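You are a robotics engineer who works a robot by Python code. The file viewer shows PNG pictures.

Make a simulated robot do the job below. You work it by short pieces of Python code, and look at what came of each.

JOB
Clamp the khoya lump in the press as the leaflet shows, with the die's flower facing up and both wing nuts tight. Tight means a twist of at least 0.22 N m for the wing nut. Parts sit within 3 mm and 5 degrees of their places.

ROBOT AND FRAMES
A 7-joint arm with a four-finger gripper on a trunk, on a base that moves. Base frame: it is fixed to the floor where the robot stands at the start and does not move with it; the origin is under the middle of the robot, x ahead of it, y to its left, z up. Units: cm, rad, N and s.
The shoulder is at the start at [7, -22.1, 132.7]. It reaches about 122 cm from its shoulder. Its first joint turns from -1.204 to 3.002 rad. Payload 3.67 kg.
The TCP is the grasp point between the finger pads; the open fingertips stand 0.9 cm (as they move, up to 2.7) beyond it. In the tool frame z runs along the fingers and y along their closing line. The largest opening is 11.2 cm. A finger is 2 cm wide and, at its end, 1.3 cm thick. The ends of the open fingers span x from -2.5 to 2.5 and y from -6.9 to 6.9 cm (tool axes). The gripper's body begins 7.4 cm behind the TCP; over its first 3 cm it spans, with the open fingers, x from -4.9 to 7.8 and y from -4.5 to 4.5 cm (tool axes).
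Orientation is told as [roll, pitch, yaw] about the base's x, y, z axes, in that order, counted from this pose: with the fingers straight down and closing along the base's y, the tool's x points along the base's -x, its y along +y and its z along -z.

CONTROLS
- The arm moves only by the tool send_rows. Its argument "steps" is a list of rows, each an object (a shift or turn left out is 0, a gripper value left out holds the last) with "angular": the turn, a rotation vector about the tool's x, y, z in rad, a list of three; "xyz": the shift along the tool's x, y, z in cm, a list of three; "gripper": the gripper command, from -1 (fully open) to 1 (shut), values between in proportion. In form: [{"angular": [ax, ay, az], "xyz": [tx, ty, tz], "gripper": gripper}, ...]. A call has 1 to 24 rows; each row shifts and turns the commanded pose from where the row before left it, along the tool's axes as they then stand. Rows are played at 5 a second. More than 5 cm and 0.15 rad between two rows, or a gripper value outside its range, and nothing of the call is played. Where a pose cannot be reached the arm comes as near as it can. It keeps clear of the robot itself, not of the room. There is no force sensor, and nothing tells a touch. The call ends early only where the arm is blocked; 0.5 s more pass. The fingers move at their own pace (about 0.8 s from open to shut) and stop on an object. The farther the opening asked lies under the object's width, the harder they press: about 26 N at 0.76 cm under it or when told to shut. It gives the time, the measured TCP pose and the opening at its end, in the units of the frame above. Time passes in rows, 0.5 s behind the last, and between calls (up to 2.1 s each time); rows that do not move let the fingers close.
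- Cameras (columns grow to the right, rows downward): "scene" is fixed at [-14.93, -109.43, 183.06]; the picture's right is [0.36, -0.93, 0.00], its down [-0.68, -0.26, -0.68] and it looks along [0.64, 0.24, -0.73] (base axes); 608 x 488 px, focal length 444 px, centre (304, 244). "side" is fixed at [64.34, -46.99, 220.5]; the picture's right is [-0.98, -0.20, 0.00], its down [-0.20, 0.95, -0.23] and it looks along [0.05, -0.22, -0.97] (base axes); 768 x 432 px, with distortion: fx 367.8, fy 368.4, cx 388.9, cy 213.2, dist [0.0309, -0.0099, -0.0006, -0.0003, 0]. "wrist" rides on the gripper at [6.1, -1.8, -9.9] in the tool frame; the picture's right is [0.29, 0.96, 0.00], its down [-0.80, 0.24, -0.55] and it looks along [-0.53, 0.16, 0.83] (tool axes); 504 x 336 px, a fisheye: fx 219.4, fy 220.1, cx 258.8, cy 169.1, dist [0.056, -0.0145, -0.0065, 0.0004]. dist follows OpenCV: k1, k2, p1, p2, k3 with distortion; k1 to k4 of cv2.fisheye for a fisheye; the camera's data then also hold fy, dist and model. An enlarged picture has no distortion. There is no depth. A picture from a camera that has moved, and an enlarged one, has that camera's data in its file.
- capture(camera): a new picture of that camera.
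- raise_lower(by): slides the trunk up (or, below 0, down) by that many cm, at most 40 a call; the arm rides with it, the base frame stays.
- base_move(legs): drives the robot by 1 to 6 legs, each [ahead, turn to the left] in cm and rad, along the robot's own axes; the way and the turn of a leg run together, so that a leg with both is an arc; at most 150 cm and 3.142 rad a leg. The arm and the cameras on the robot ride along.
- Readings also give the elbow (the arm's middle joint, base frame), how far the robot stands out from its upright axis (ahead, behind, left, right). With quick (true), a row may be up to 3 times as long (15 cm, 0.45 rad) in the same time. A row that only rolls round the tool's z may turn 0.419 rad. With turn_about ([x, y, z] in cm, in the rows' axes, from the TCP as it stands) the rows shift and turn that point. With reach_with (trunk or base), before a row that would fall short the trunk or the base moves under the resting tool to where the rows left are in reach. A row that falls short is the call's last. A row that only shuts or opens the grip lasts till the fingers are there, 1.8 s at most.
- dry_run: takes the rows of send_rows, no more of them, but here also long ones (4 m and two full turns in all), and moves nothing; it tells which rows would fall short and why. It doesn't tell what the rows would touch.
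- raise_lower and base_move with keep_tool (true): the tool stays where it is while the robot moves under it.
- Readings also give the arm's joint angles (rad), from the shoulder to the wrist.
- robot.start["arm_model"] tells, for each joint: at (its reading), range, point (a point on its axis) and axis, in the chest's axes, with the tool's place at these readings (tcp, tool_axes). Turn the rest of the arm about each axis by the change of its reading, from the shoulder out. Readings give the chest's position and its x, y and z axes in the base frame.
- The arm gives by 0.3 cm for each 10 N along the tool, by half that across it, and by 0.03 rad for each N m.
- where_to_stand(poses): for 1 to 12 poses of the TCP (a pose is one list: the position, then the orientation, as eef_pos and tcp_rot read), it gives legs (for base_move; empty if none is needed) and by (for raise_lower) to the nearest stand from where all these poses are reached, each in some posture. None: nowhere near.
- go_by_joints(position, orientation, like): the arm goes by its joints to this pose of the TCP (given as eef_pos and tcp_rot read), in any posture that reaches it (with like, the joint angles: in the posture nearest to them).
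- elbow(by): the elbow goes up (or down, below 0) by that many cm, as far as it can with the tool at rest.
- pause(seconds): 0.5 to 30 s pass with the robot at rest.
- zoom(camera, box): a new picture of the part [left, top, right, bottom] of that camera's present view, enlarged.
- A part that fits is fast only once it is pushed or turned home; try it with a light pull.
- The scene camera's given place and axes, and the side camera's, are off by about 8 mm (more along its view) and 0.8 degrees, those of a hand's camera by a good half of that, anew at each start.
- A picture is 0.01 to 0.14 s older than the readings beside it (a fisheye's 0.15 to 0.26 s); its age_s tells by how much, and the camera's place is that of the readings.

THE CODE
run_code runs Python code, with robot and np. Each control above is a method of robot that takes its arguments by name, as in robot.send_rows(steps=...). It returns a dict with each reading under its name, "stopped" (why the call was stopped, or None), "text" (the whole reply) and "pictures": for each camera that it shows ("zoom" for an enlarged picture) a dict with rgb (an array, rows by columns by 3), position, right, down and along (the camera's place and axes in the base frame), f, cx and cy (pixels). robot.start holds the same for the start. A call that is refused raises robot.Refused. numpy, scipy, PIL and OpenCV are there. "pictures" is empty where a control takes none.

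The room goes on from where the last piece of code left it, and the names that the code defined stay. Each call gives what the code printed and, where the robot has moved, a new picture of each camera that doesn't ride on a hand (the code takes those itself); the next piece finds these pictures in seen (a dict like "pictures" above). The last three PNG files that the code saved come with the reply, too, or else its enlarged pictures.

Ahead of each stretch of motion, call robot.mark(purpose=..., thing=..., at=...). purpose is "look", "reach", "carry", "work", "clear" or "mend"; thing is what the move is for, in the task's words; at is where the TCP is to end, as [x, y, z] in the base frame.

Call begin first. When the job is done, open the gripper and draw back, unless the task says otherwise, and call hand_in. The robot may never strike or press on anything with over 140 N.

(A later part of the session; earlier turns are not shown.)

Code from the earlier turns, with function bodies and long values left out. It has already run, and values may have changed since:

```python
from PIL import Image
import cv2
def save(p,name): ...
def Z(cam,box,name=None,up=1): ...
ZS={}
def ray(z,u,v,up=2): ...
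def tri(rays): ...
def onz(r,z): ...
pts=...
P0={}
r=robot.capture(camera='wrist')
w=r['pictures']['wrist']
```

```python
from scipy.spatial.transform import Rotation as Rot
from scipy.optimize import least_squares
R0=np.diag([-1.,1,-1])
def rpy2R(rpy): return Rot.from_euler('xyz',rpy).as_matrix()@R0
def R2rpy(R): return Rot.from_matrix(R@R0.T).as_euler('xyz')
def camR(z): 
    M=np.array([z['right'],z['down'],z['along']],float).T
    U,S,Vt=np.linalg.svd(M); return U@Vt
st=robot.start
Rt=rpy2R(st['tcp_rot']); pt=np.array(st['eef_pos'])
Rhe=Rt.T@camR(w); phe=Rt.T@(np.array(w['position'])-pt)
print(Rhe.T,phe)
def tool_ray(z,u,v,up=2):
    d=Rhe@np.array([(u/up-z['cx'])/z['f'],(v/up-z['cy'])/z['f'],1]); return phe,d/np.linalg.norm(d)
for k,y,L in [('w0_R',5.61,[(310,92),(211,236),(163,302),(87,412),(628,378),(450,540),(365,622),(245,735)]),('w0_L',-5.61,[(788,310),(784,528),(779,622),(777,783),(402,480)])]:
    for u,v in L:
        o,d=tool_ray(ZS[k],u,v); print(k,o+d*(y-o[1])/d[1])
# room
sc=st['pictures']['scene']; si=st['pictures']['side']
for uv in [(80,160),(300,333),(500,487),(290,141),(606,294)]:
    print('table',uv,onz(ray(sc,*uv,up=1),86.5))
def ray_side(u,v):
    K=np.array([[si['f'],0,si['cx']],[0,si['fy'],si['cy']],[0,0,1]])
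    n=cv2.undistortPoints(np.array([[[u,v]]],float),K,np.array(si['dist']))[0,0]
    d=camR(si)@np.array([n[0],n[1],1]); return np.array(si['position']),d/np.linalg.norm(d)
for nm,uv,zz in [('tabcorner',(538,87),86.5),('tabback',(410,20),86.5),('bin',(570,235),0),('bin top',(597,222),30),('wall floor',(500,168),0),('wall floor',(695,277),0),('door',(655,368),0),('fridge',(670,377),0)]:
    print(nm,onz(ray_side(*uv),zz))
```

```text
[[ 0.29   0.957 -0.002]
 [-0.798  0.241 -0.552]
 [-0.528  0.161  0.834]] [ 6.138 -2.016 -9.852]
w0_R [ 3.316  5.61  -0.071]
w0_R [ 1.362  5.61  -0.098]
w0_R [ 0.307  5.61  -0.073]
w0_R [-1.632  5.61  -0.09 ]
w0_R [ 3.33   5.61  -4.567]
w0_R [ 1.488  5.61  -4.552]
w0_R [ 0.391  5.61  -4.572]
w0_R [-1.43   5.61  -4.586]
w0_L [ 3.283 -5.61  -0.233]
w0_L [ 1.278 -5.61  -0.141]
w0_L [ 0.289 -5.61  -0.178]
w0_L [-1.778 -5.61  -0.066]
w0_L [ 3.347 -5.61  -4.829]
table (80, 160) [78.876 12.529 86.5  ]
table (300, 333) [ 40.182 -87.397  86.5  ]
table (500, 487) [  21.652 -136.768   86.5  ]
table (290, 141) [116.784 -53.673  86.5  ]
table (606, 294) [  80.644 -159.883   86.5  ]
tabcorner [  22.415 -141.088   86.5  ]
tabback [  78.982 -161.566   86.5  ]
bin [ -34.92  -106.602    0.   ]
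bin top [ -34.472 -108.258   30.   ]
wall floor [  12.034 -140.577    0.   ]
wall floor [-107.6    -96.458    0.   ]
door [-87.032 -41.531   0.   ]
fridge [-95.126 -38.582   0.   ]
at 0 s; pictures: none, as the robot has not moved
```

```python
poses=[[70.5,-68.2,92,0,0,-0.26],[72.4,-61.4,115,0,0,1.3],[68.7,-75.2,108,0,0,-1.8],[59.5,-117,90,0,0,-0.26],[56.9,-131,90,0,0,0.2],[49,-132,90,0,0,0.3],[45.2,-106,91,0,0,1.24],[43,-124.5,93,0,0,-0.26]]
r=robot.where_to_stand(poses=poses); print(r['text'])
AM=st['arm_model']; q0=np.array(AM['at']); rng=np.array(AM['range'])
def fk(q):
    R=np.eye(3); t=np.zeros(3); pts=[]
    for i in range(7):
        a=np.array(AM['axis'][i]); a=a/np.linalg.norm(a); p=np.array(AM['point'][i])
        pts.append(R@p+t)
        Ri=Rot.from_rotvec(a*(q[i]-q0[i])).as_matrix()
        t=t+R@(p-Ri@p); R=R@Ri
    return R@np.array(AM['tcp'])+t, R@np.array(AM['tool_axes']).T, np.array(pts)
def ik(p,R,base,qs):
    Rb=Rot.from_euler('z',base[2]).as_matrix(); c=np.array([base[0],base[1],132.68])
    pl=Rb.T@(np.array(p)-c); Rl=Rb.T@R
    def f(q):
        a,b,_=fk(q); return np.r_[a-pl,50*Rot.from_matrix(b@Rl.T).as_rotvec(),0.05*(q-qs)]
    s=least_squares(f,np.clip(qs,rng[:,0]+1e-3,rng[:,1]-1e-3),bounds=(rng[:,0],rng[:,1]))
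    return s.x,np.linalg.norm(s.fun[:6]),Rb@fk(s.x)[2][3]+c
for base in [(13.5,-48.8,-0.6),(8,-48,-0.45),(3,-49,-0.36)]:
    print(base)
    for p in poses:
        q,e,el=ik(p[:3],rpy2R(p[3:]),base,q0); print(q,round(e,2),el)
```

```text
legs: [[0.0, -1.03], [43.73, 0.0], [0.0, 1.03]]
by: 0.0
(13.5, -48.8, -0.6)
[ 1.94  -0.048  0.793  1.841  1.825  0.739 -1.857] 0.0 [ 50.321 -94.562 149.009]
[ 1.605  0.096  1.627  1.997  1.571  1.63  -3.002] 10.7 [  48.992 -101.513  134.69 ]
[ 2.387 -0.09   0.606  1.953  2.5    0.595 -0.871] 0.0 [ 41.57  -86.566 168.257]
[ 1.915  0.656  0.598  1.66   1.858  0.818 -2.729] 0.0 [  23.621 -118.961  144.19 ]
[ 1.885  0.785  0.63   1.672  1.571  0.834 -3.002] 11.57 [  17.714 -121.145  141.739]
[ 2.093  0.644  0.168  1.812  1.571  0.463 -3.002] 12.83 [  20.932 -117.889  150.504]
[ 2.2    0.015 -0.146  2.116  0.895 -0.14  -2.828] 0.0 [ 42.507 -96.981 160.363]
[ 2.13   0.956  0.41   1.827  1.763  0.847 -2.872] 0.0 [   6.535 -121.273  146.417]
(8, -48, -0.45)
[ 1.93   0.078  0.744  1.787  1.866  0.752 -1.909] 0.0 [ 48.698 -93.974 148.468]
[ 1.629  0.232  1.594  1.966  1.571  1.601 -3.002] 11.92 [  47.265 -100.836  135.808]
[ 2.35   0.024  0.52   1.899  2.475  0.638 -0.86 ] 0.0 [ 40.266 -87.502 166.994]
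[ 1.934  0.772  0.56   1.614  1.88   0.835 -2.745] 0.0 [  23.023 -118.513  143.532]
[ 1.901  0.916  0.616  1.64   1.571  0.864 -3.002] 11.88 [  16.577 -121.052  140.712]
[ 2.131  0.789  0.136  1.786  1.571  0.518 -3.002] 13.2 [  18.736 -118.305  149.309]
[ 2.193  0.091 -0.236  2.08   0.876 -0.182 -2.77 ] 0.0 [ 41.946 -95.146 159.94 ]
[ 2.205  1.077  0.336  1.795  1.758  0.881 -2.864] 0.0 [   5.473 -121.547  145.162]
(3, -49, -0.36)
[ 1.911  0.129  0.731  1.707  1.915  0.779 -1.959] 0.0 [ 46.866 -93.693 147.449]
[ 1.655  0.284  1.556  1.912  1.571  1.566 -3.002] 13.13 [  45.375 -100.36   136.963]
[ 2.311  0.08   0.496  1.824  2.464  0.688 -0.848] 0.0 [ 38.821 -88.677 165.405]
[ 1.932  0.811  0.554  1.57   1.902  0.849 -2.739] 0.0 [  22.559 -118.822  142.968]
[ 1.875  0.986  0.671  1.604  1.571  0.913 -3.002] 11.6 [  15.062 -122.129  139.151]
[ 2.135  0.891  0.184  1.759  1.571  0.608 -3.002] 13.01 [  15.714 -120.151  147.451]
[ 2.183  0.103 -0.275  2.045  0.865 -0.22  -2.695] 0.0 [ 40.967 -93.634 159.485]
[ 2.234  1.119  0.309  1.774  1.759  0.897 -2.832] 0.0 [   4.933 -122.801  144.574]
at 0 s; pictures: scene, side
```

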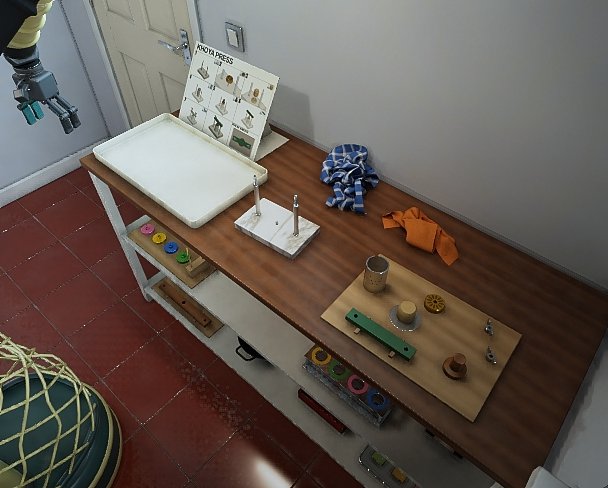

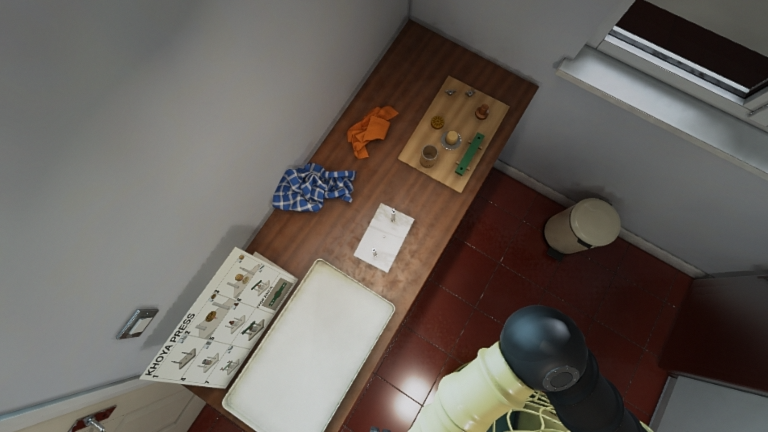

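```python
LOG=[]
def rd(r):
    global cur
    cur={k:v for k,v in r.items() if k not in('pictures',)}
    LOG.append(cur)
    print('t',r['clock'],'pos',r['eef_pos'],'rot',r['tcp_rot'],'gap',r['finger_gap'],'stopped',r['stopped'])
    print('  q',r['joint angles'],'elbow',r['elbow'],'base',r['robot x, y, heading'],'chest',r['chest position'])
    return r
print(onz(ray_side(557,72),100),onz(ray_side(557,72),115))
robot.mark(purpose='reach',thing='die',at=[62.5,-78.6,116.3])
r=rd(robot.base_move(legs=[[0,-1.35],[47.7,0],[0,0.95]]))
print(r['text'])
w1=robot.capture(camera='wrist')['pictures']['wrist']
Image.fromarray(w1['rgb']).resize((1008,672),Image.LANCZOS).save('a.png')
Rt=rpy2R(r['tcp_rot']); print(Rt.T@camR(w1),Rt.T@(np.array(w1['position'])-r['eef_pos']))
```

```text
[  20.605 -139.004  100.   ] [  26.049 -127.55   115.   ]
t 8.9 pos [61.8, -80.29, 116.18] rot [0.002, 0.0, -0.417] gap 11.22 stopped None
  q [2.363, 0.508, 0.747, 2.122, 2.054, 0.97, -1.972] elbow [29.82, -105.2, 163.96] base [10.13, -47.41, -0.417] chest [10.25, -47.43, 132.69]
clock: 8.9
eef_pos: [61.8, -80.29, 116.18]
tcp_rot: [0.002, 0.0, -0.417]
finger_gap: 11.22
joint angles: [2.363, 0.508, 0.747, 2.122, 2.054, 0.97, -1.972]
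elbow: [29.82, -105.2, 163.96]
trunk travel left (down, up): [-77.5, 6.5]
robot x, y, heading: [10.13, -47.41, -0.417]
stands out: [66.6, 28.0, 30.0, 54.7]
chest position: [10.25, -47.43, 132.69]
chest axes: [[0.914, -0.4057, 0.0], [0.4057, 0.914, 0.0009], [-0.0004, -0.0008, 1.0]]
[[ 0.289 -0.797 -0.531]
 [ 0.957  0.241  0.159]
 [ 0.001 -0.554  0.833]] [ 5.952 -1.851 -9.944]
at 9 s; pictures: scene, side, a.png
```

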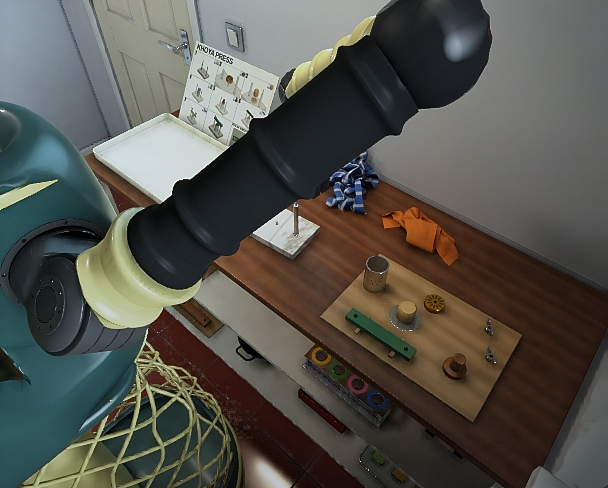

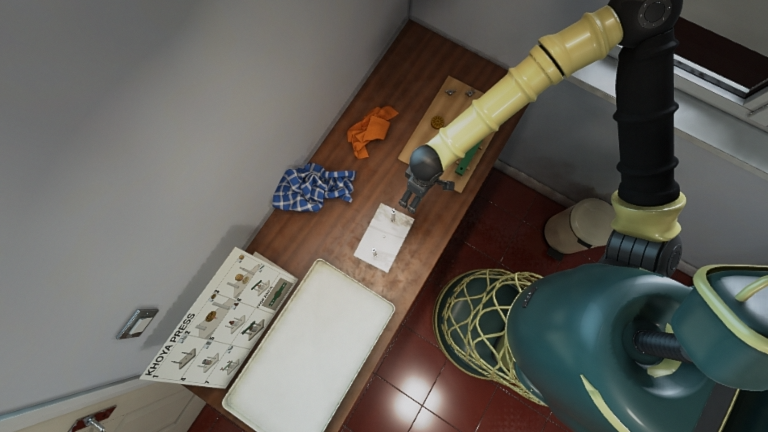

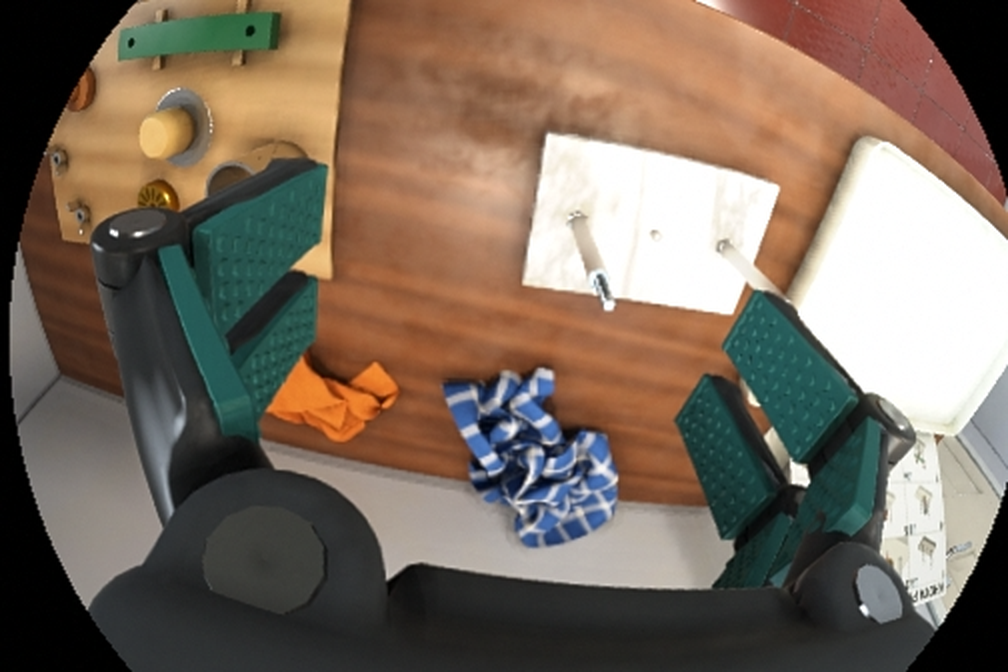

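```python
ZS['w1_press']=Z('wrist',[255,60,395,165],'a.png',2)
ZS['w1_bar']=Z('wrist',[55,0,150,90],'b.png',2)
ZS['si_grip1']=Z('side',[360,160,488,232],'c.png',2)
for k in ['w1_press','w1_bar']:
    z=ZS[k]; print({k:(np.array(v).tolist() if k!='rgb' else v.shape) for k,v in z.items()})
print(seen['scene']['position'],seen['scene']['right'])
```

```text
{'position': [55.6, -79.59, 126.12], 'right': [0.1238, 0.9923, 0.0004], 'down': [0.8258, -0.1033, 0.5544], 'along': [0.5502, -0.0683, -0.8322], 'f': 644.5, 'cx': 12.0, 'cy': 454.2, 'age_s': 0.193, 'rgb': (504, 504, 3)}
{'position': [55.6, -79.59, 126.12], 'right': [0.1238, 0.9923, 0.0004], 'down': [0.8258, -0.1033, 0.5544], 'along': [0.5502, -0.0683, -0.8322], 'f': 289.3, 'cx': 620.3, 'cy': 620.3, 'age_s': 0.193, 'rgb': (504, 504, 3)}
[ -14.93 -109.43  183.06] [ 0.355 -0.935  0.   ]
at 9 s; pictures: a.png, b.png, c.png
```

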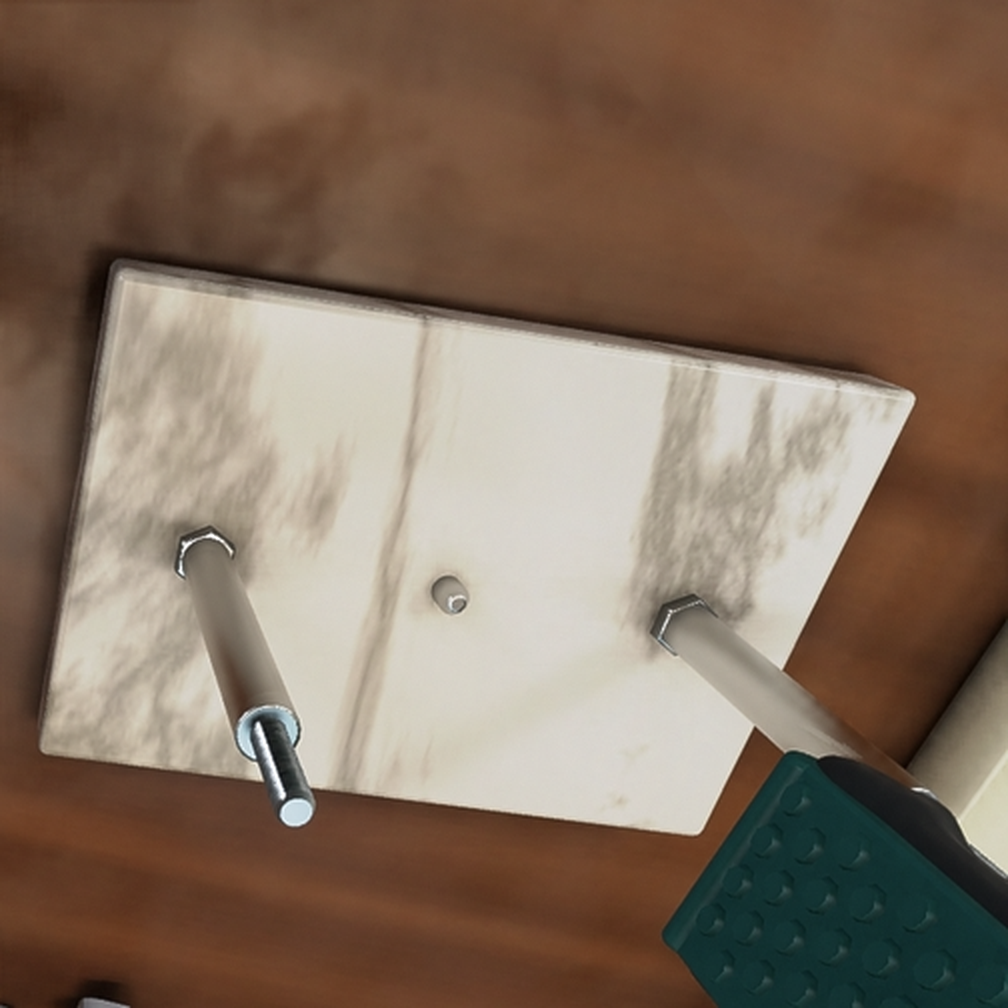

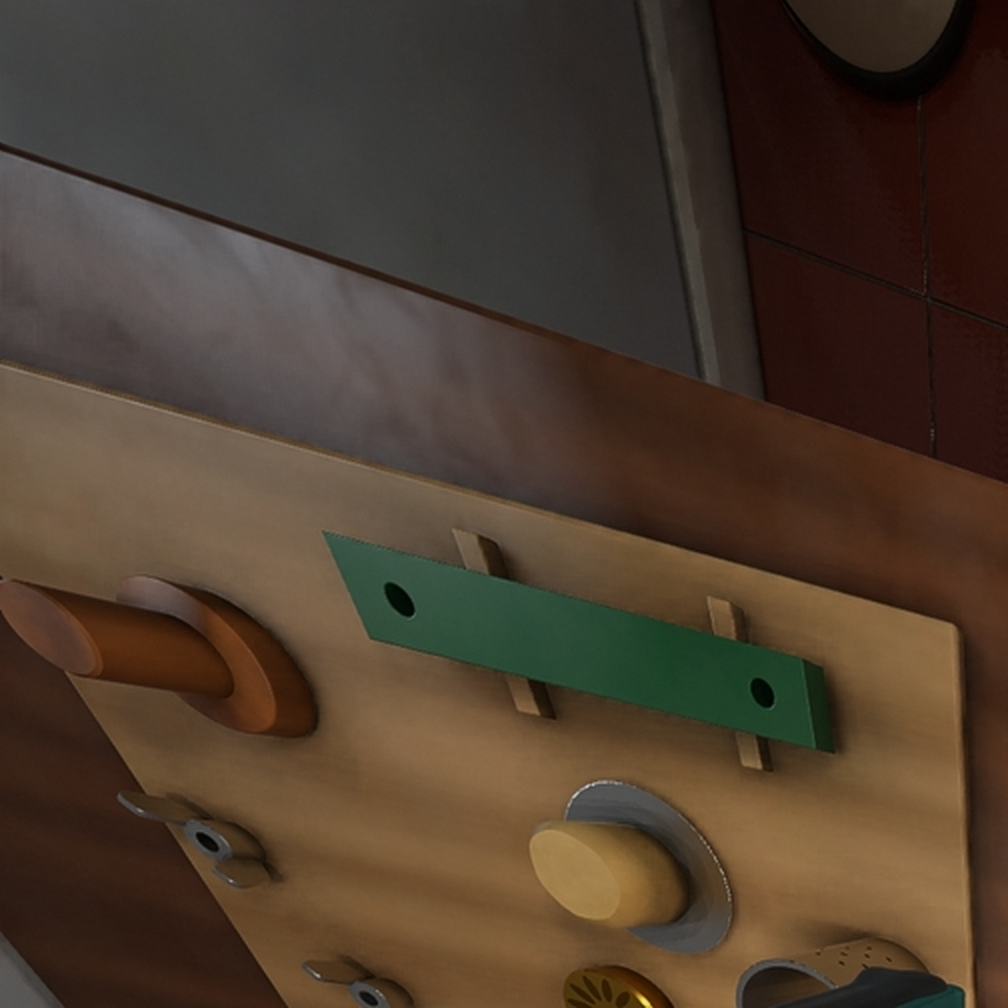

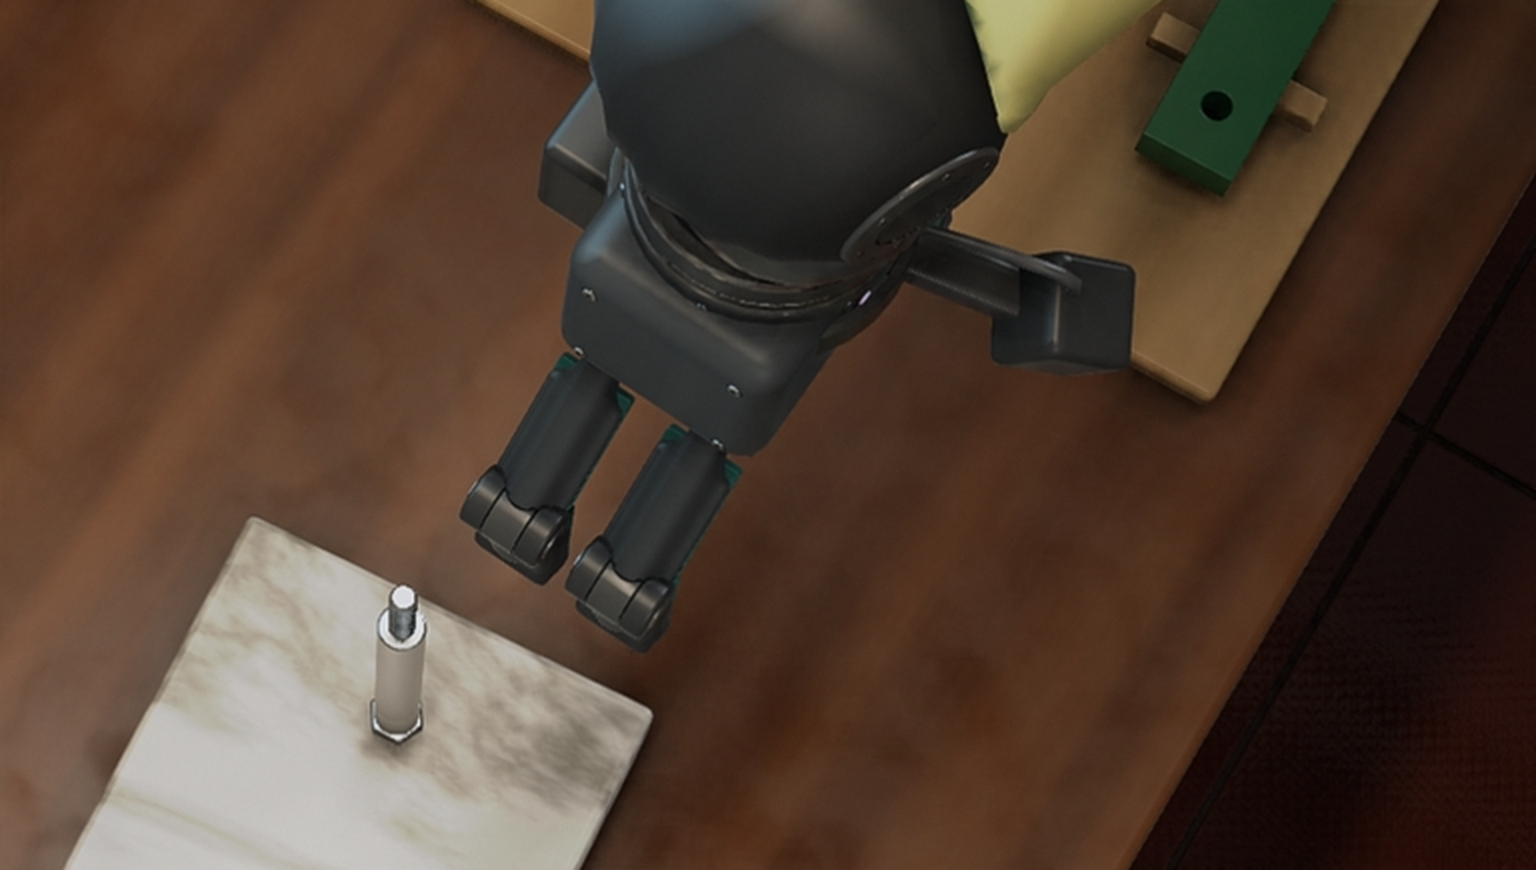

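```python
src=r'''
import numpy as np, cv2
from PIL import Image, ImageDraw
from scipy.spatial.transform import Rotation as Rot
from scipy.optimize import least_squares
from scipy.ndimage import map_coordinates, gaussian_filter
PHE=np.array([6.1,-1.8,-9.9])
def rv(v): return Rot.from_rotvec(v).as_matrix()
'''
exec(src)
RHE=Rot.from_matrix([Rhe,Rt.T@camR(w1)]).mean().as_matrix()
print(RHE.T)
# view registry: name-> dict(kind, pose key)
def kind(z):
    p=np.array(z['position'])
    if np.allclose(p,sc['position'],atol=0.02): return 'scene'
    if np.allclose(p,si['position'],atol=0.02): return 'side'
    return 'wrist'
def pkey(z): return tuple(np.round(z['position'],2))
CAL={'scene':np.zeros(6),'side':np.zeros(6),'wrist':np.zeros(6)}; VN={}
def campose(z,cal=None,vn=None):
    cal=CAL if cal is None else cal; vn=VN if vn is None else vn
    k=kind(z); R=camR(z); p=np.array(z['position'],float)
    if k=='wrist' and pkey(z) in vn:
        n=vn[pkey(z)]; p=p+n[:3]; R=rv(n[3:])@R
    d=cal[k]; return R@rv(d[3:]), p+R@d[:3]
def proj(z,X,pose=None):
    R,p=campose(z) if pose is None else pose
    c=(np.atleast_2d(X)-p)@R
    if z.get('model')=='fisheye':
        rr=np.hypot(c[:,0],c[:,1]); th=np.arctan2(rr,c[:,2]); k=z['dist']
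        td=th*(1+k[0]*th**2+k[1]*th**4+k[2]*th**6+k[3]*th**8)
        uv=np.c_[z['cx']+z['f']*td*c[:,0]/rr, z['cy']+z['fy']*td*c[:,1]/rr]
    elif 'dist' in z:
        K=np.array([[z['f'],0,z['cx']],[0,z['fy'],z['cy']],[0,0,1]])
        uv=cv2.projectPoints(c,np.zeros(3),np.zeros(3),K,np.array(z['dist'],float))[0][:,0]
    else: uv=np.c_[z['cx']+z['f']*c[:,0]/c[:,2], z['cy']+z['f']*c[:,1]/c[:,2]]
    return uv if np.ndim(X)>1 else uv[0]
def cray(z,u,v,up=2,pose=None):
    R,p=campose(z) if pose is None else pose
    d=R@np.array([(u/up-z['cx'])/z['f'],(v/up-z['cy'])/z['f'],1]); return p,d/np.linalg.norm(d)
def he(cal=None):
    d=(CAL if cal is None else cal)['wrist']; return RHE@rv(d[3:]), PHE+RHE@d[:3]
OBS=[]  # (point, view, u, v (1x), sigma px)
def ob(pt,view,u,v,s=1.0,up=2): OBS.append((pt,view,u/up,v/up,s))
for k,obs in pts.items():
    for a,u,v in obs: ob(k,a,u,v,2.0 if k[0]=='c' or k.startswith('b') or k=='lump' else 1.0)
for k,u,v,s in [('postB_top',295,811,1),('postB_sh',268,733,1),('pin_top',457,604,1),('c3',119,270,3),('c2',916,397,3),('c1',698,836,3),('c4',39,750,3)]: ob(k,'w1_press',u,v,s)
for k,u,v,s in [('holeA',763,692,1),('holeB',399,600,1),('bar3',323,532,1.5),('bar4',371,638,1.5),('bar2',805,659,1.5),('bar1',816,748,1.5),('nut2',207,841,1),('nut1',366,997,1),('plunger',50,628,2)]: ob(k,'w1_bar',u,v,s)
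FOB=[('w0_R',1,[(310,92),(211,236),(163,302),(87,412)]),('w0_L',-1,[(788,310),(784,528),(779,622),(777,783)])]
SAMEZ=[('postA_top','postB_top'),('postA_sh','postB_sh'),('c1','c2'),('c2','c3'),('c3','c4'),('holeA','holeB'),('bar1','holeA'),('bar2','holeA'),('bar3','holeA'),('bar4','holeA'),('nut1','nut2')]
SAMEXY=[('postA_top','postA_sh'),('postB_top','postB_sh')]
PT=dict(P0); FG=np.array([2.47,0.5,0.85])
def BA(sn=(0.05,0.001),verbose=True):
    global CAL,VN,PT,FG
    names=sorted({o[0] for o in OBS}); keys=sorted({pkey(ZS[o[1]]) for o in OBS if kind(ZS[o[1]])=='wrist'})
    views=sorted({o[1] for o in OBS}); ni={n:i for i,n in enumerate(names)}
    byv={v:[o for o in OBS if o[1]==v] for v in views}
    pre={v:(kind(ZS[v]),camR(ZS[v]),np.array(ZS[v]['position'],float),pkey(ZS[v]),[ni[o[0]] for o in byv[v]],np.array([o[2:4] for o in byv[v]]),np.array([o[4] for o in byv[v]])) for v in views}
    def unp(x):
        cal={'scene':x[0:6],'side':x[6:12],'wrist':x[12:18]}; fg=x[18:21]
        vn={k:x[21+6*i:27+6*i] for i,k in enumerate(keys)}; P=x[21+6*len(keys):].reshape(-1,3)
        return cal,fg,vn,P
    def f(x,lab=None):
        cal,fg,vn,P=unp(x); res=[]
        for v in views:
            k,R,p,key,idx,uv,s=pre[v]
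            if k=='wrist': n=vn[key]; p=p+n[:3]; R=rv(n[3:])@R
            d=cal[k]; pose=(R@rv(d[3:]),p+R@d[:3])
            e=(proj(ZS[v],P[idx],pose)-uv); res.append((e/s[:,None]).ravel())
            if lab is not None:
                for o,ee in zip(byv[v],e): lab.append((o[0],v,ee,o[4]))
        H=he(cal)
        for v,sg,L in FOB:
            X=np.array([[xx,sg*5.61,fg[2]] for xx in (fg[0],fg[1],-fg[1],-fg[0])])
            e=proj(ZS[v],X,H)-np.array(L)/2; res.append(e.ravel()/2.5)
            if lab is not None:
                for ee in e: lab.append(('finger',v,ee,2.5))
        res.append((fg-[2.47,0.5,0.85])/[0.05,0.05,0.08])
        for k,s in (('scene',1),('side',1),('wrist',0.6)): res.append(cal[k]/(s*np.array([.8,.8,1.5,.014,.014,.014])))
        for k in keys: res.append(vn[k]/np.array([sn[0]]*3+[sn[1]]*3))
        res.append([(P[ni[a]][2]-P[ni[b]][2])/0.01 for a,b in SAMEZ if a in ni and b in ni])
        for a,b in SAMEXY:
            if a in ni and b in ni: res.append((P[ni[a]][:2]-P[ni[b]][:2])/0.01)
        res.append(((P[ni['postA_top']]+P[ni['postB_top']])/2-P[ni['pin_top']])[:2]/0.01)
        return np.concatenate(res)
    x0=np.r_[CAL['scene'],CAL['side'],CAL['wrist'],FG,np.concatenate([VN.get(k,np.zeros(6)) for k in keys]),np.concatenate([PT[n] for n in names])]
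    s=least_squares(f,x0,loss='soft_l1',f_scale=2.0,x_scale='jac')
    CAL,FG,vn,P=unp(s.x); VN.update(vn)
    C=np.linalg.inv(s.jac.T@s.jac); sd=np.sqrt(np.diag(C)); sP=sd[21+6*len(keys):].reshape(-1,3)
    for n in names: PT[n]=P[ni[n]]
    print('cost',s.cost,'n',len(s.fun),len(s.x))
    for k in CAL: print(k,CAL[k][:3],np.degrees(CAL[k][3:]))
    print('wrist sd',sd[12:15],np.degrees(sd[15:18]),'FG',FG,'he',he()[1])
    if verbose:
        for k in keys: print('view',k,VN[k][:3],VN[k][3:]*1000)
        for n in names: print(n,PT[n],sP[ni[n]])
    lab=[]; f(s.x,lab)
    for l in lab:
        if np.abs(l[2]).max()>2*l[3]: print('  big',l)
BA()
```

```text
[[ 0.289  0.957 -0.   ]
 [-0.798  0.241 -0.553]
 [-0.529  0.16   0.833]]
cost 10.58939028990076 n 180 93
scene [ 0.183 -0.025  0.075] [-0.491  0.449  0.078]
side [ 0.075 -0.288 -0.186] [0.399 0.033 0.511]
wrist [-0.359  0.017  1.206] [ 0.126 -0.177  0.346]
wrist sd [0.046 0.071 0.077] [0.262 0.175 0.154] FG [2.484 0.509 0.845] he [ 5.344 -1.947 -8.904]
view (np.float64(55.6), np.float64(-79.59), np.float64(126.12)) [-0.     0.002 -0.   ] [-0.022  0.073  0.055]
bar1 [ 49.407 -99.25   89.497] [0.181 0.232 0.408]
bar2 [ 46.438 -98.264  89.497] [0.191 0.223 0.408]
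bar3 [  40.393 -115.584   89.497] [0.256 0.394 0.408]
bar4 [  43.363 -116.605   89.497] [0.238 0.403 0.408]
board1 [  71.789 -101.113   86.958] [0.284 0.258 0.488]
c1 [ 80.224 -60.882  88.635] [0.327 0.252 0.436]
c2 [ 66.965 -57.176  88.635] [0.217 0.28  0.436]
c3 [ 61.12  -78.199  88.635] [0.175 0.119 0.436]
c4 [ 74.397 -81.884  88.635] [0.274 0.133 0.436]
die [  59.145 -118.536   88.658] [0.214 0.418 0.435]
holeA [  47.268 -100.646   89.498] [0.184 0.238 0.408]
holeB [  42.518 -114.242   89.499] [0.234 0.375 0.408]
lump [  52.718 -112.27    91.756] [0.225 0.358 0.433]
nut1 [  56.356 -132.435   88.372] [0.233 0.565 0.434]
nut2 [  48.504 -133.421   88.371] [0.246 0.576 0.434]
pin_top [ 70.672 -69.558  90.056] [0.216 0.142 0.419]
plunger [  42.619 -125.811   92.558] [0.253 0.495 0.39 ]
postA_sh [ 72.6   -62.648 100.385] [0.239 0.209 0.321]
postA_top [ 72.6   -62.648 103.804] [0.239 0.209 0.289]
postB_sh [ 68.746 -76.468 100.385] [0.198 0.09  0.321]
postB_top [ 68.746 -76.469 103.804] [0.198 0.09  0.289]
sleeve [  60.195 -102.22    95.644] [0.182 0.249 0.359]
  big ('bar1', 'si_parts', array([ 1.997, -5.167]), 2.0)
at 9 s; pictures: none, as the robot has not moved
```

```python
from scipy.interpolate import CubicSpline, PchipInterpolator
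def G(gap): return float(np.clip(1-2*gap/11.2,-1,1))
def yawR(y): return rpy2R([0,0,y])
def toolpose(z):
    Rc=camR(z); R=Rc@RHE.T; return np.array(z['position'])-R@PHE, R
def now(name=None):
    global WP,TP,TR
    WP=robot.capture(camera='wrist')['pictures']['wrist']
    TP,TR=toolpose(WP)
    print('tool(cam)',TP,np.round(R2rpy(TR),4))
    if name: Image.fromarray(WP['rgb']).resize((1008,672),Image.LANCZOS).save(name)
    return TP,TR
def rows_from(poses,p0,Rs,grips=None):
    rows=[];p=np.array(p0,float);R=Rs
    for i,(pp,RR) in enumerate(poses):
        row={'xyz':[float(a) for a in R.T@(pp-p)],'angular':[float(a) for a in Rot.from_matrix(R.T@RR).as_rotvec()]}
        if grips is not None and grips[i] is not None: row['gripper']=float(grips[i])
        rows.append(row);p=pp;R=RR
    return rows
def plan(p0,Rs,vias,yaw1=None,R1=None,v=3.6,w=0.12,rot_span=(0,1),nmin=3,blend=4.0):
    # polyline with rounded corners, eased in and out
    P=[np.array(p0,float)]+[np.array(a,float) for a in vias]
    pts=[P[0]]
    for i in range(1,len(P)-1):
        a,b,c=P[i-1],P[i],P[i+1]; l1=np.linalg.norm(b-a); l2=np.linalg.norm(c-b)
        r1=min(blend,l1*(0.9 if i==1 else 0.5)); r2=min(blend,l2*(0.9 if i==len(P)-2 else 0.5))
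        s=b+(a-b)/l1*r1; e=b+(c-b)/l2*r2
        for t in np.linspace(0,1,12): pts.append((1-t)**2*s+2*t*(1-t)*b+t*t*e)
    pts.append(P[-1]); pts=np.array(pts)
    S=np.r_[0,np.cumsum(np.linalg.norm(np.diff(pts,axis=0),axis=1))]; L=S[-1]
    y0=R2rpy(Rs)
    if R1 is None: y1=np.array([0,0,y0[2] if yaw1 is None else yaw1])
    else: y1=R2rpy(R1)
    if yaw1 is not None and 'YAW' in globals(): y0[2]+=2*np.pi*np.round((YAW-y0[2])/(2*np.pi))
    ang=np.abs(y1-y0).max()
    for n in range(nmin,200):
        t=np.arange(n+1)/n; ta=min(0.5,3.0/n)
        vel=lambda x: np.clip(np.minimum(x,1-x)/ta,0,1)
        tt=np.linspace(0,1,2001); cs=np.r_[0,np.cumsum(vel((tt[1:]+tt[:-1])/2))]; u=np.interp(t,tt,cs/cs[-1])
        ur=np.clip((u-rot_span[0])/(rot_span[1]-rot_span[0]),0,1)
        if np.diff(u).max()*L<=v and np.diff(ur).max()*ang<=w: break
    out=[]
    for a,b in zip(u[1:],ur[1:]):
        out.append((np.array([np.interp(a*L,S,pts[:,k]) for k in range(3)]),rpy2R(y0+(y1-y0)*b)))
    return out
def send(rows,**kw):
    r=None
    for i in range(0,len(rows),24):
        r=rd(robot.send_rows(steps=rows[i:i+24],**kw))
        if r['stopped']: print(r['text']); break
    return r
now()
YAW=-0.417
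CP,CR=TP.copy(),TR.copy()
tgt=[PT['die'][0],PT['die'][1],99.5]
poses=plan(CP,CR,[[59.6,-112,108],tgt],yaw1=-0.8,blend=8)
rows=rows_from(poses,CP,CR,[G(7.6)]*len(poses))
print(len(rows)); print(robot.dry_run(steps=rows)['text'])
robot.mark(purpose='reach',thing='die',at=[float(a) for a in tgt])
r=send(rows); CP,CR=poses[-1]; YAW=-0.8
print(r['pictures'].keys())
now('a.png'); print('cmd',CP,R2rpy(CR))
```

```text
tool(cam) [ 61.922 -80.417 116.23 ] [ 0.001 -0.002 -0.417]
15
every row is in reach
t 13.0 pos [59.18, -118.47, 99.34] rot [0.0, 0.007, -0.803] gap 7.63 stopped None
  q [2.161, 0.873, 0.459, 1.709, 1.929, 0.932, -2.255] elbow [19.76, -118.1, 149.33] base [10.13, -47.41, -0.419] chest [10.41, -47.53, 132.82]
dict_keys([])
tool(cam) [  59.122 -118.429   99.467] [ 0.     0.004 -0.804]
cmd [  59.145 -118.536   99.5  ] [ 0.   0.  -0.8]
at 13 s; pictures: scene, side, a.png
```

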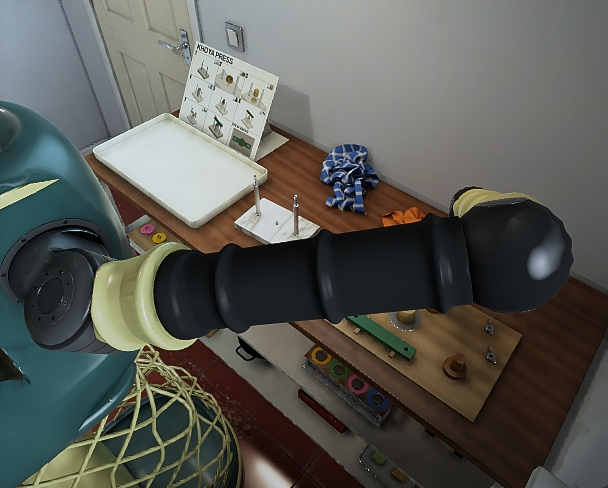

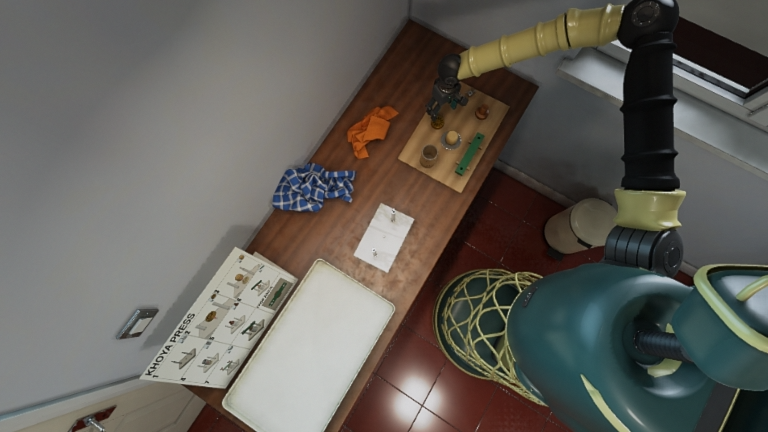

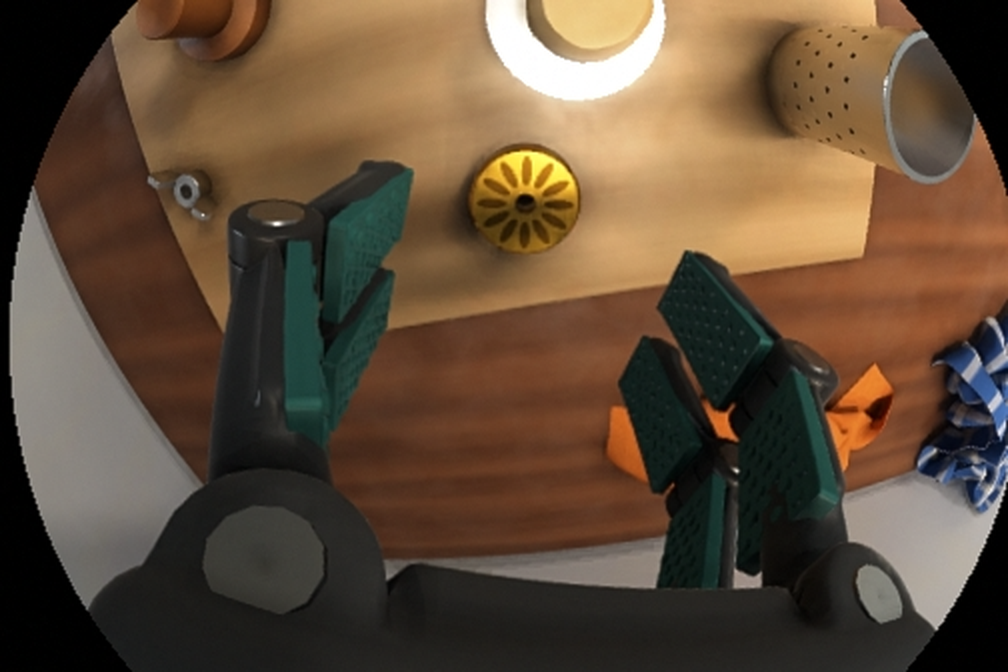

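```python
def ZP(cam,X,rad,key=None):
    base={'scene':sc,'side':si}.get(cam) or WP
    X=np.array(X,float); R,p=campose(base); d=X-p; d/=np.linalg.norm(d)
    a=np.cross(d,[0.3,0.5,0.1]); a/=np.linalg.norm(a); b=np.cross(d,a)
    t=np.linspace(0,2*np.pi,24); uv=proj(base,X+rad*(np.outer(np.cos(t),a)+np.outer(np.sin(t),b)))
    H,W=base['rgb'].shape[:2]
    box=[max(0,uv[:,0].min()),max(0,uv[:,1].min()),min(W,uv[:,0].max()),min(H,uv[:,1].max())]
    z=Z(cam,box)
    if key: ZS[key]=z
    return z
def show(z,name,up=2,marks=(),lines=(),gain=1.0):
    a=z['rgb']
    if gain!=1: a=(255*(a/255.)**(1/gain)).astype(np.uint8)
    im=Image.fromarray(a); im=im.resize((int(im.width*up),int(im.height*up)),Image.LANCZOS); d=ImageDraw.Draw(im)
    for m in marks:
        u,v=np.array(m)*up; d.line([u-3,v,u+3,v],fill=(255,0,0)); d.line([u,v-3,u,v+3],fill=(255,0,0))
    for L in lines:
        for u,v in np.array(L)*up: d.point([u,v],fill=(0,255,255))
    if name: im.save(name)
    return im
def sheet(ims,name,cols=2):
    w=max(i.width for i in ims);h=max(i.height for i in ims); S=Image.new('RGB',(w*cols,h*((len(ims)+cols-1)//cols)))
    for k,i in enumerate(ims): S.paste(i,((k%cols)*w,(k//cols)*h))
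    S.save(name)
z=ZP('wrist',PT['die'],3.6,'w2_die'); show(z,'a.png',marks=[proj(z,PT['die'])]); print(z['f'],proj(z,PT['die'])*2)
z=ZP('wrist',PT['nut1'],3.2,'w2_nut1'); show(z,'b.png',marks=[proj(z,PT['nut1'])]); print(z['f'],proj(z,PT['nut1'])*2)
ZS['w2_R']=Z('wrist',[300,115,400,255],'c.png',2)
```

```text
1295.7 [499.042 537.657]
1453.4 [551.866 528.58 ]
at 13 s; pictures: a.png, b.png, c.png
```

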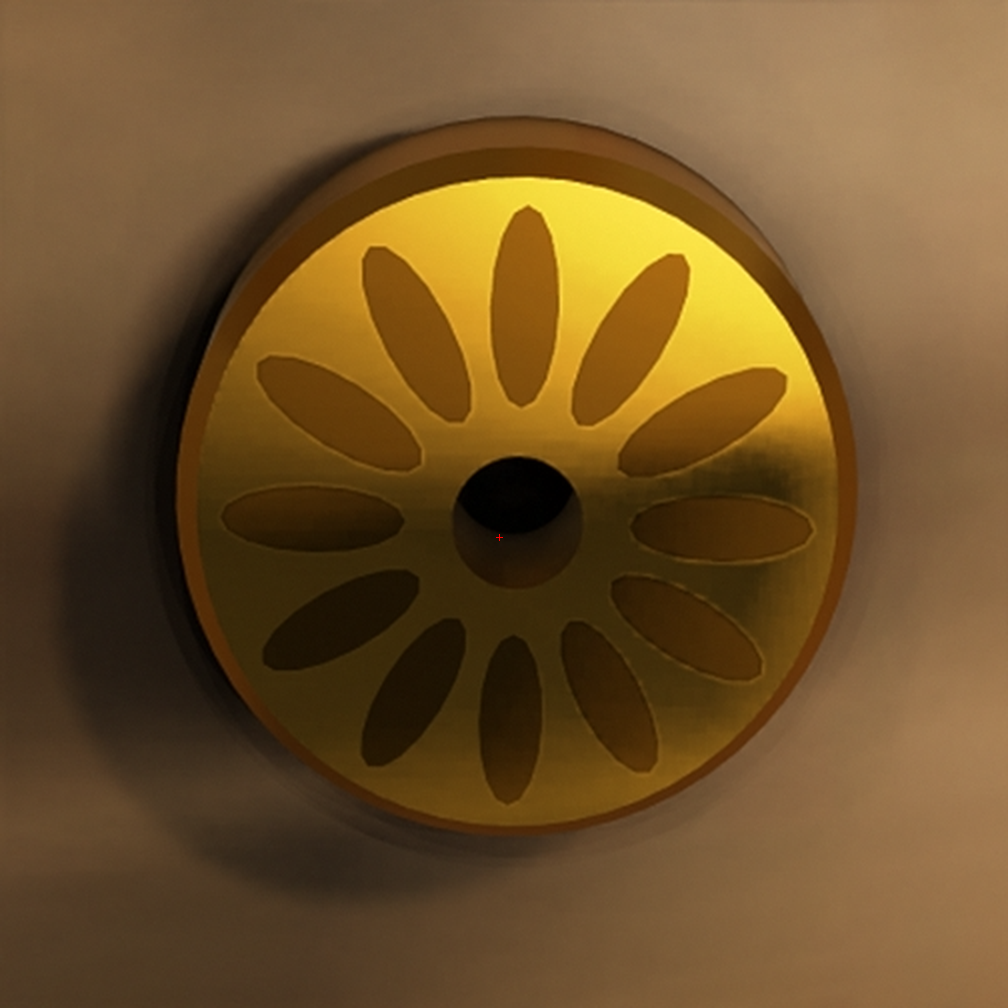

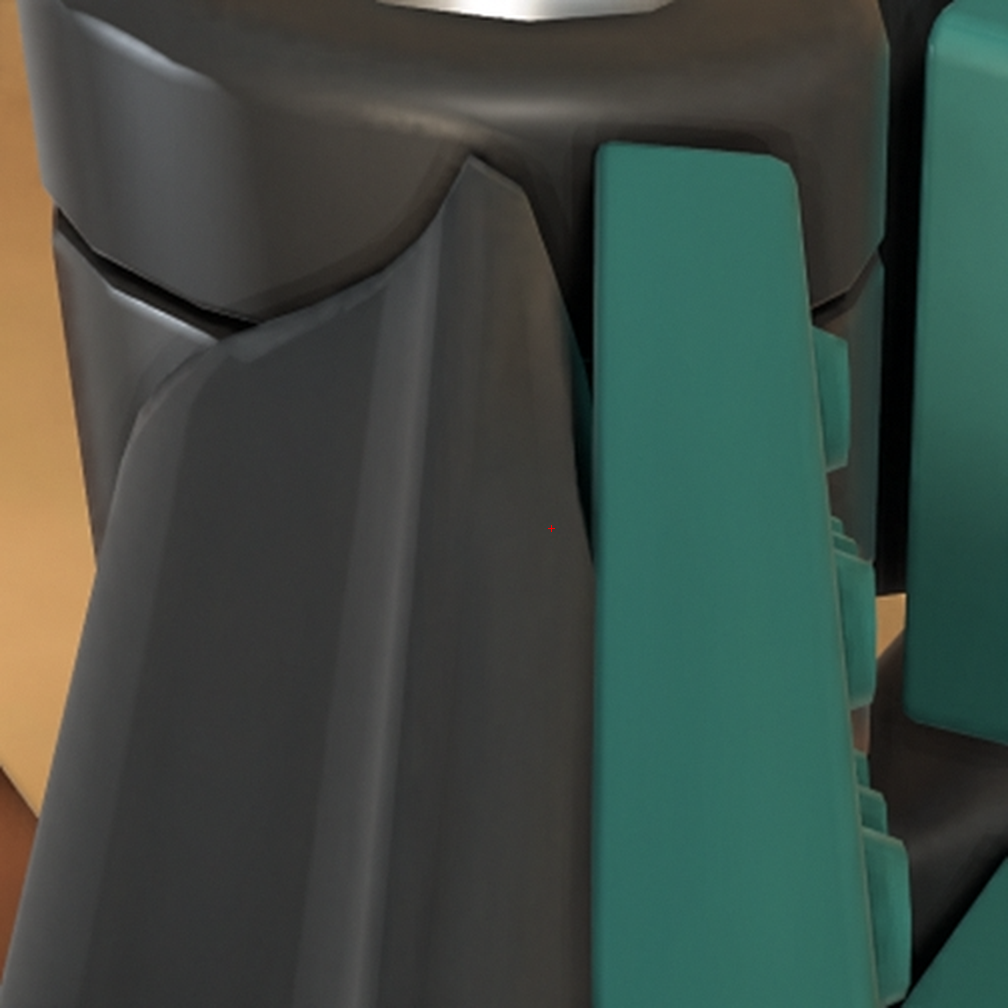

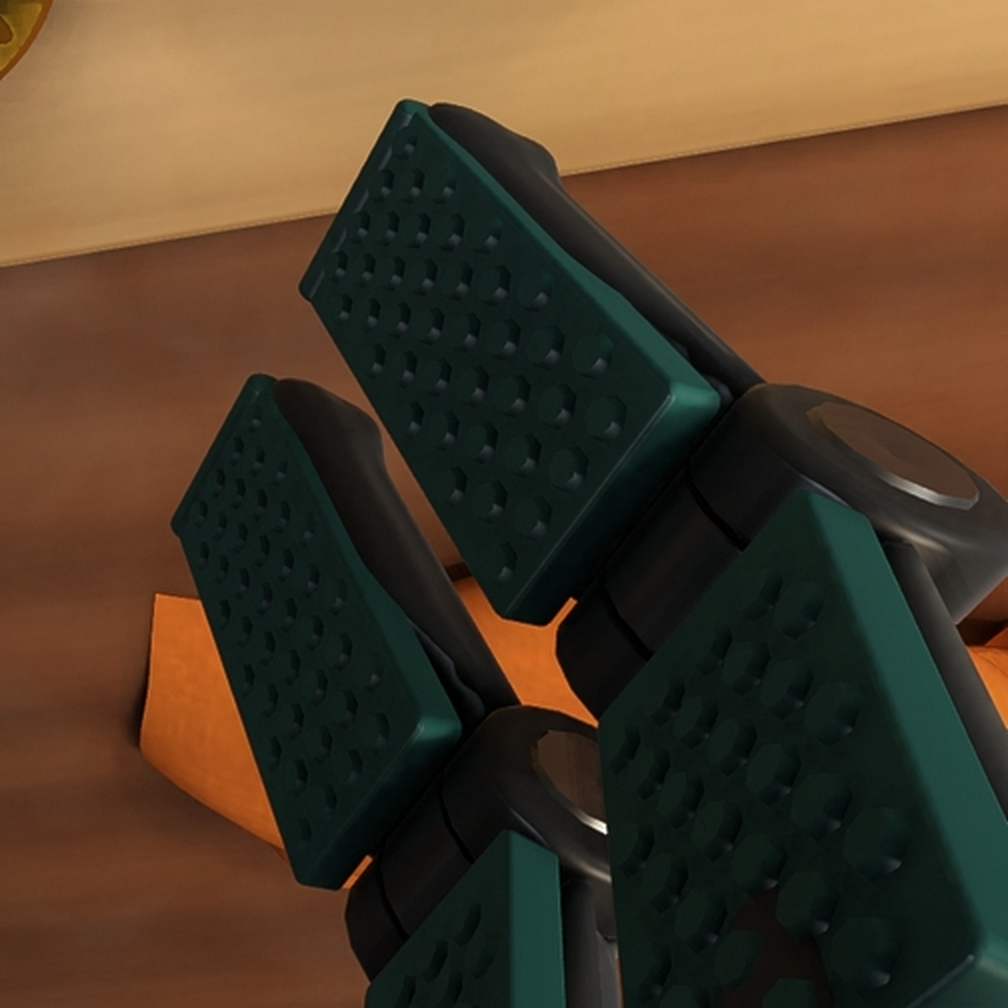

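```python
def circ(c,r,n=90,R=np.eye(3)):
    t=np.linspace(0,2*np.pi,n,endpoint=False); return np.array(c)+r*np.c_[np.cos(t),np.sin(t),0*t]@R.T
def fit_pts(z,uvs,zh,up=2,r=None,pose=None):
    Q=np.array([onz(cray(z,u,v,up,pose),zh) for u,v in uvs])[:,:2]
    c0=Q.mean(0)
    if r is None: s=least_squares(lambda x:np.linalg.norm(Q-x[:2],axis=1)-x[2],np.r_[c0,np.linalg.norm(Q-c0,axis=1).mean()],loss='soft_l1',f_scale=0.01); x=s.x
    else: s=least_squares(lambda x:np.linalg.norm(Q-x,axis=1)-r,c0,loss='soft_l1',f_scale=0.01); x=np.r_[s.x,r]
    return np.r_[x[:2],zh],x[2],np.sqrt(np.mean(s.fun**2))
def snap(z,c,r,win=5,mask=None,sig=1.0,it=2,pose=None,sign=0,fixr=False):
    g=[gaussian_filter(z['rgb'][...,k].astype(float),sig) for k in range(3)]
    H,W=g[0].shape
    for _ in range(it):
        C=circ(c,r,120); uv=proj(z,C,pose); uo=proj(z,circ(c,r*1.01,120),pose); tg=np.roll(uv,-1,0)-np.roll(uv,1,0)
        nn=np.c_[tg[:,1],-tg[:,0]]; nn/=np.linalg.norm(nn,axis=1)[:,None]; nn*=np.sign(((uo-uv)*nn).sum(1))[:,None]
        s=np.arange(-win,win+.01,0.25); E=[];S=[]
        for p,n in zip(uv,nn):
            if not(win<p[0]<W-win and win<p[1]<H-win): continue
            if mask is not None and not mask(*(2*p)): continue
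            q=p+np.outer(s,n)-0.5; pr=np.array([map_coordinates(a,[q[:,1],q[:,0]],order=1) for a in g]); d=np.gradient(pr,axis=1)
            m=np.linalg.norm(d,axis=0) if sign==0 else sign*d.sum(0); i=m.argmax()
            if 0<i<len(s)-1:
                ww=np.clip(m[max(0,i-4):i+5]-0.7*m[i],0,None)
                if ww.sum()>0: E.append(p+n*(ww@s[max(0,i-4):i+5])/ww.sum()); S.append(m[i])
        E=np.array(E);S=np.array(S); E=E[S>0.3*np.median(S)]
        c,r,e=fit_pts(z,E,c[2],1,r if fixr else None,pose); win=max(2.5,win*0.6)
    return c,r,e,E
z=ZS['w2_die']
c,rr,e=fit_pts(z,[(520,177),(197,500),(838,500),(510,826)],PT['die'][2]); c,rr,e,E=snap(z,c,rr,4); print('die top',c,rr,e,proj(z,c)*2)
c2,r2,e,E2=snap(z,c,0.5,5); print('hole',c2,r2,e,proj(z,c2)*2)
ob('die','w2_die',*proj(z,c)*2,0.7)
ims=[show(z,None,1,lines=[E,E2])]
z=ZP('wrist',PT['nut2'],3.2,'w2_nut2'); show(z,'b.png',marks=[proj(z,PT['nut2'])],gain=1.4); print(z['f'],proj(z,PT['nut2'])*2)
z=ZP('wrist',PT['sleeve'],3.6,'w2_sleeve'); show(z,'c.png',marks=[proj(z,PT['sleeve'])]); print(z['f'],proj(z,PT['sleeve'])*2)
ims[0].save('a.png')
for u,v in [(402,100),(299,289),(250,377),(171,526)]:
    o,d=cray(ZS['w2_R'],u,v,2,he()); print(o+d*(7.63/2-o[1])/d[1])
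```

```text
die top [  59.121 -118.364   88.658] 2.4199814375118858 0.0019418879396732361 [517.364 523.567]
hole [  59.123 -118.365   88.658] 0.49556924729913265 0.0019710842522087774 [517.391 523.872]
906.3 [595.303 565.245]
285.0 [646.784 748.999]
[2.484 3.815 2.144]
[0.52  3.815 2.144]
[-0.532  3.815  2.164]
[-2.48   3.815  2.122]
at 13 s; pictures: b.png, c.png, a.png
```

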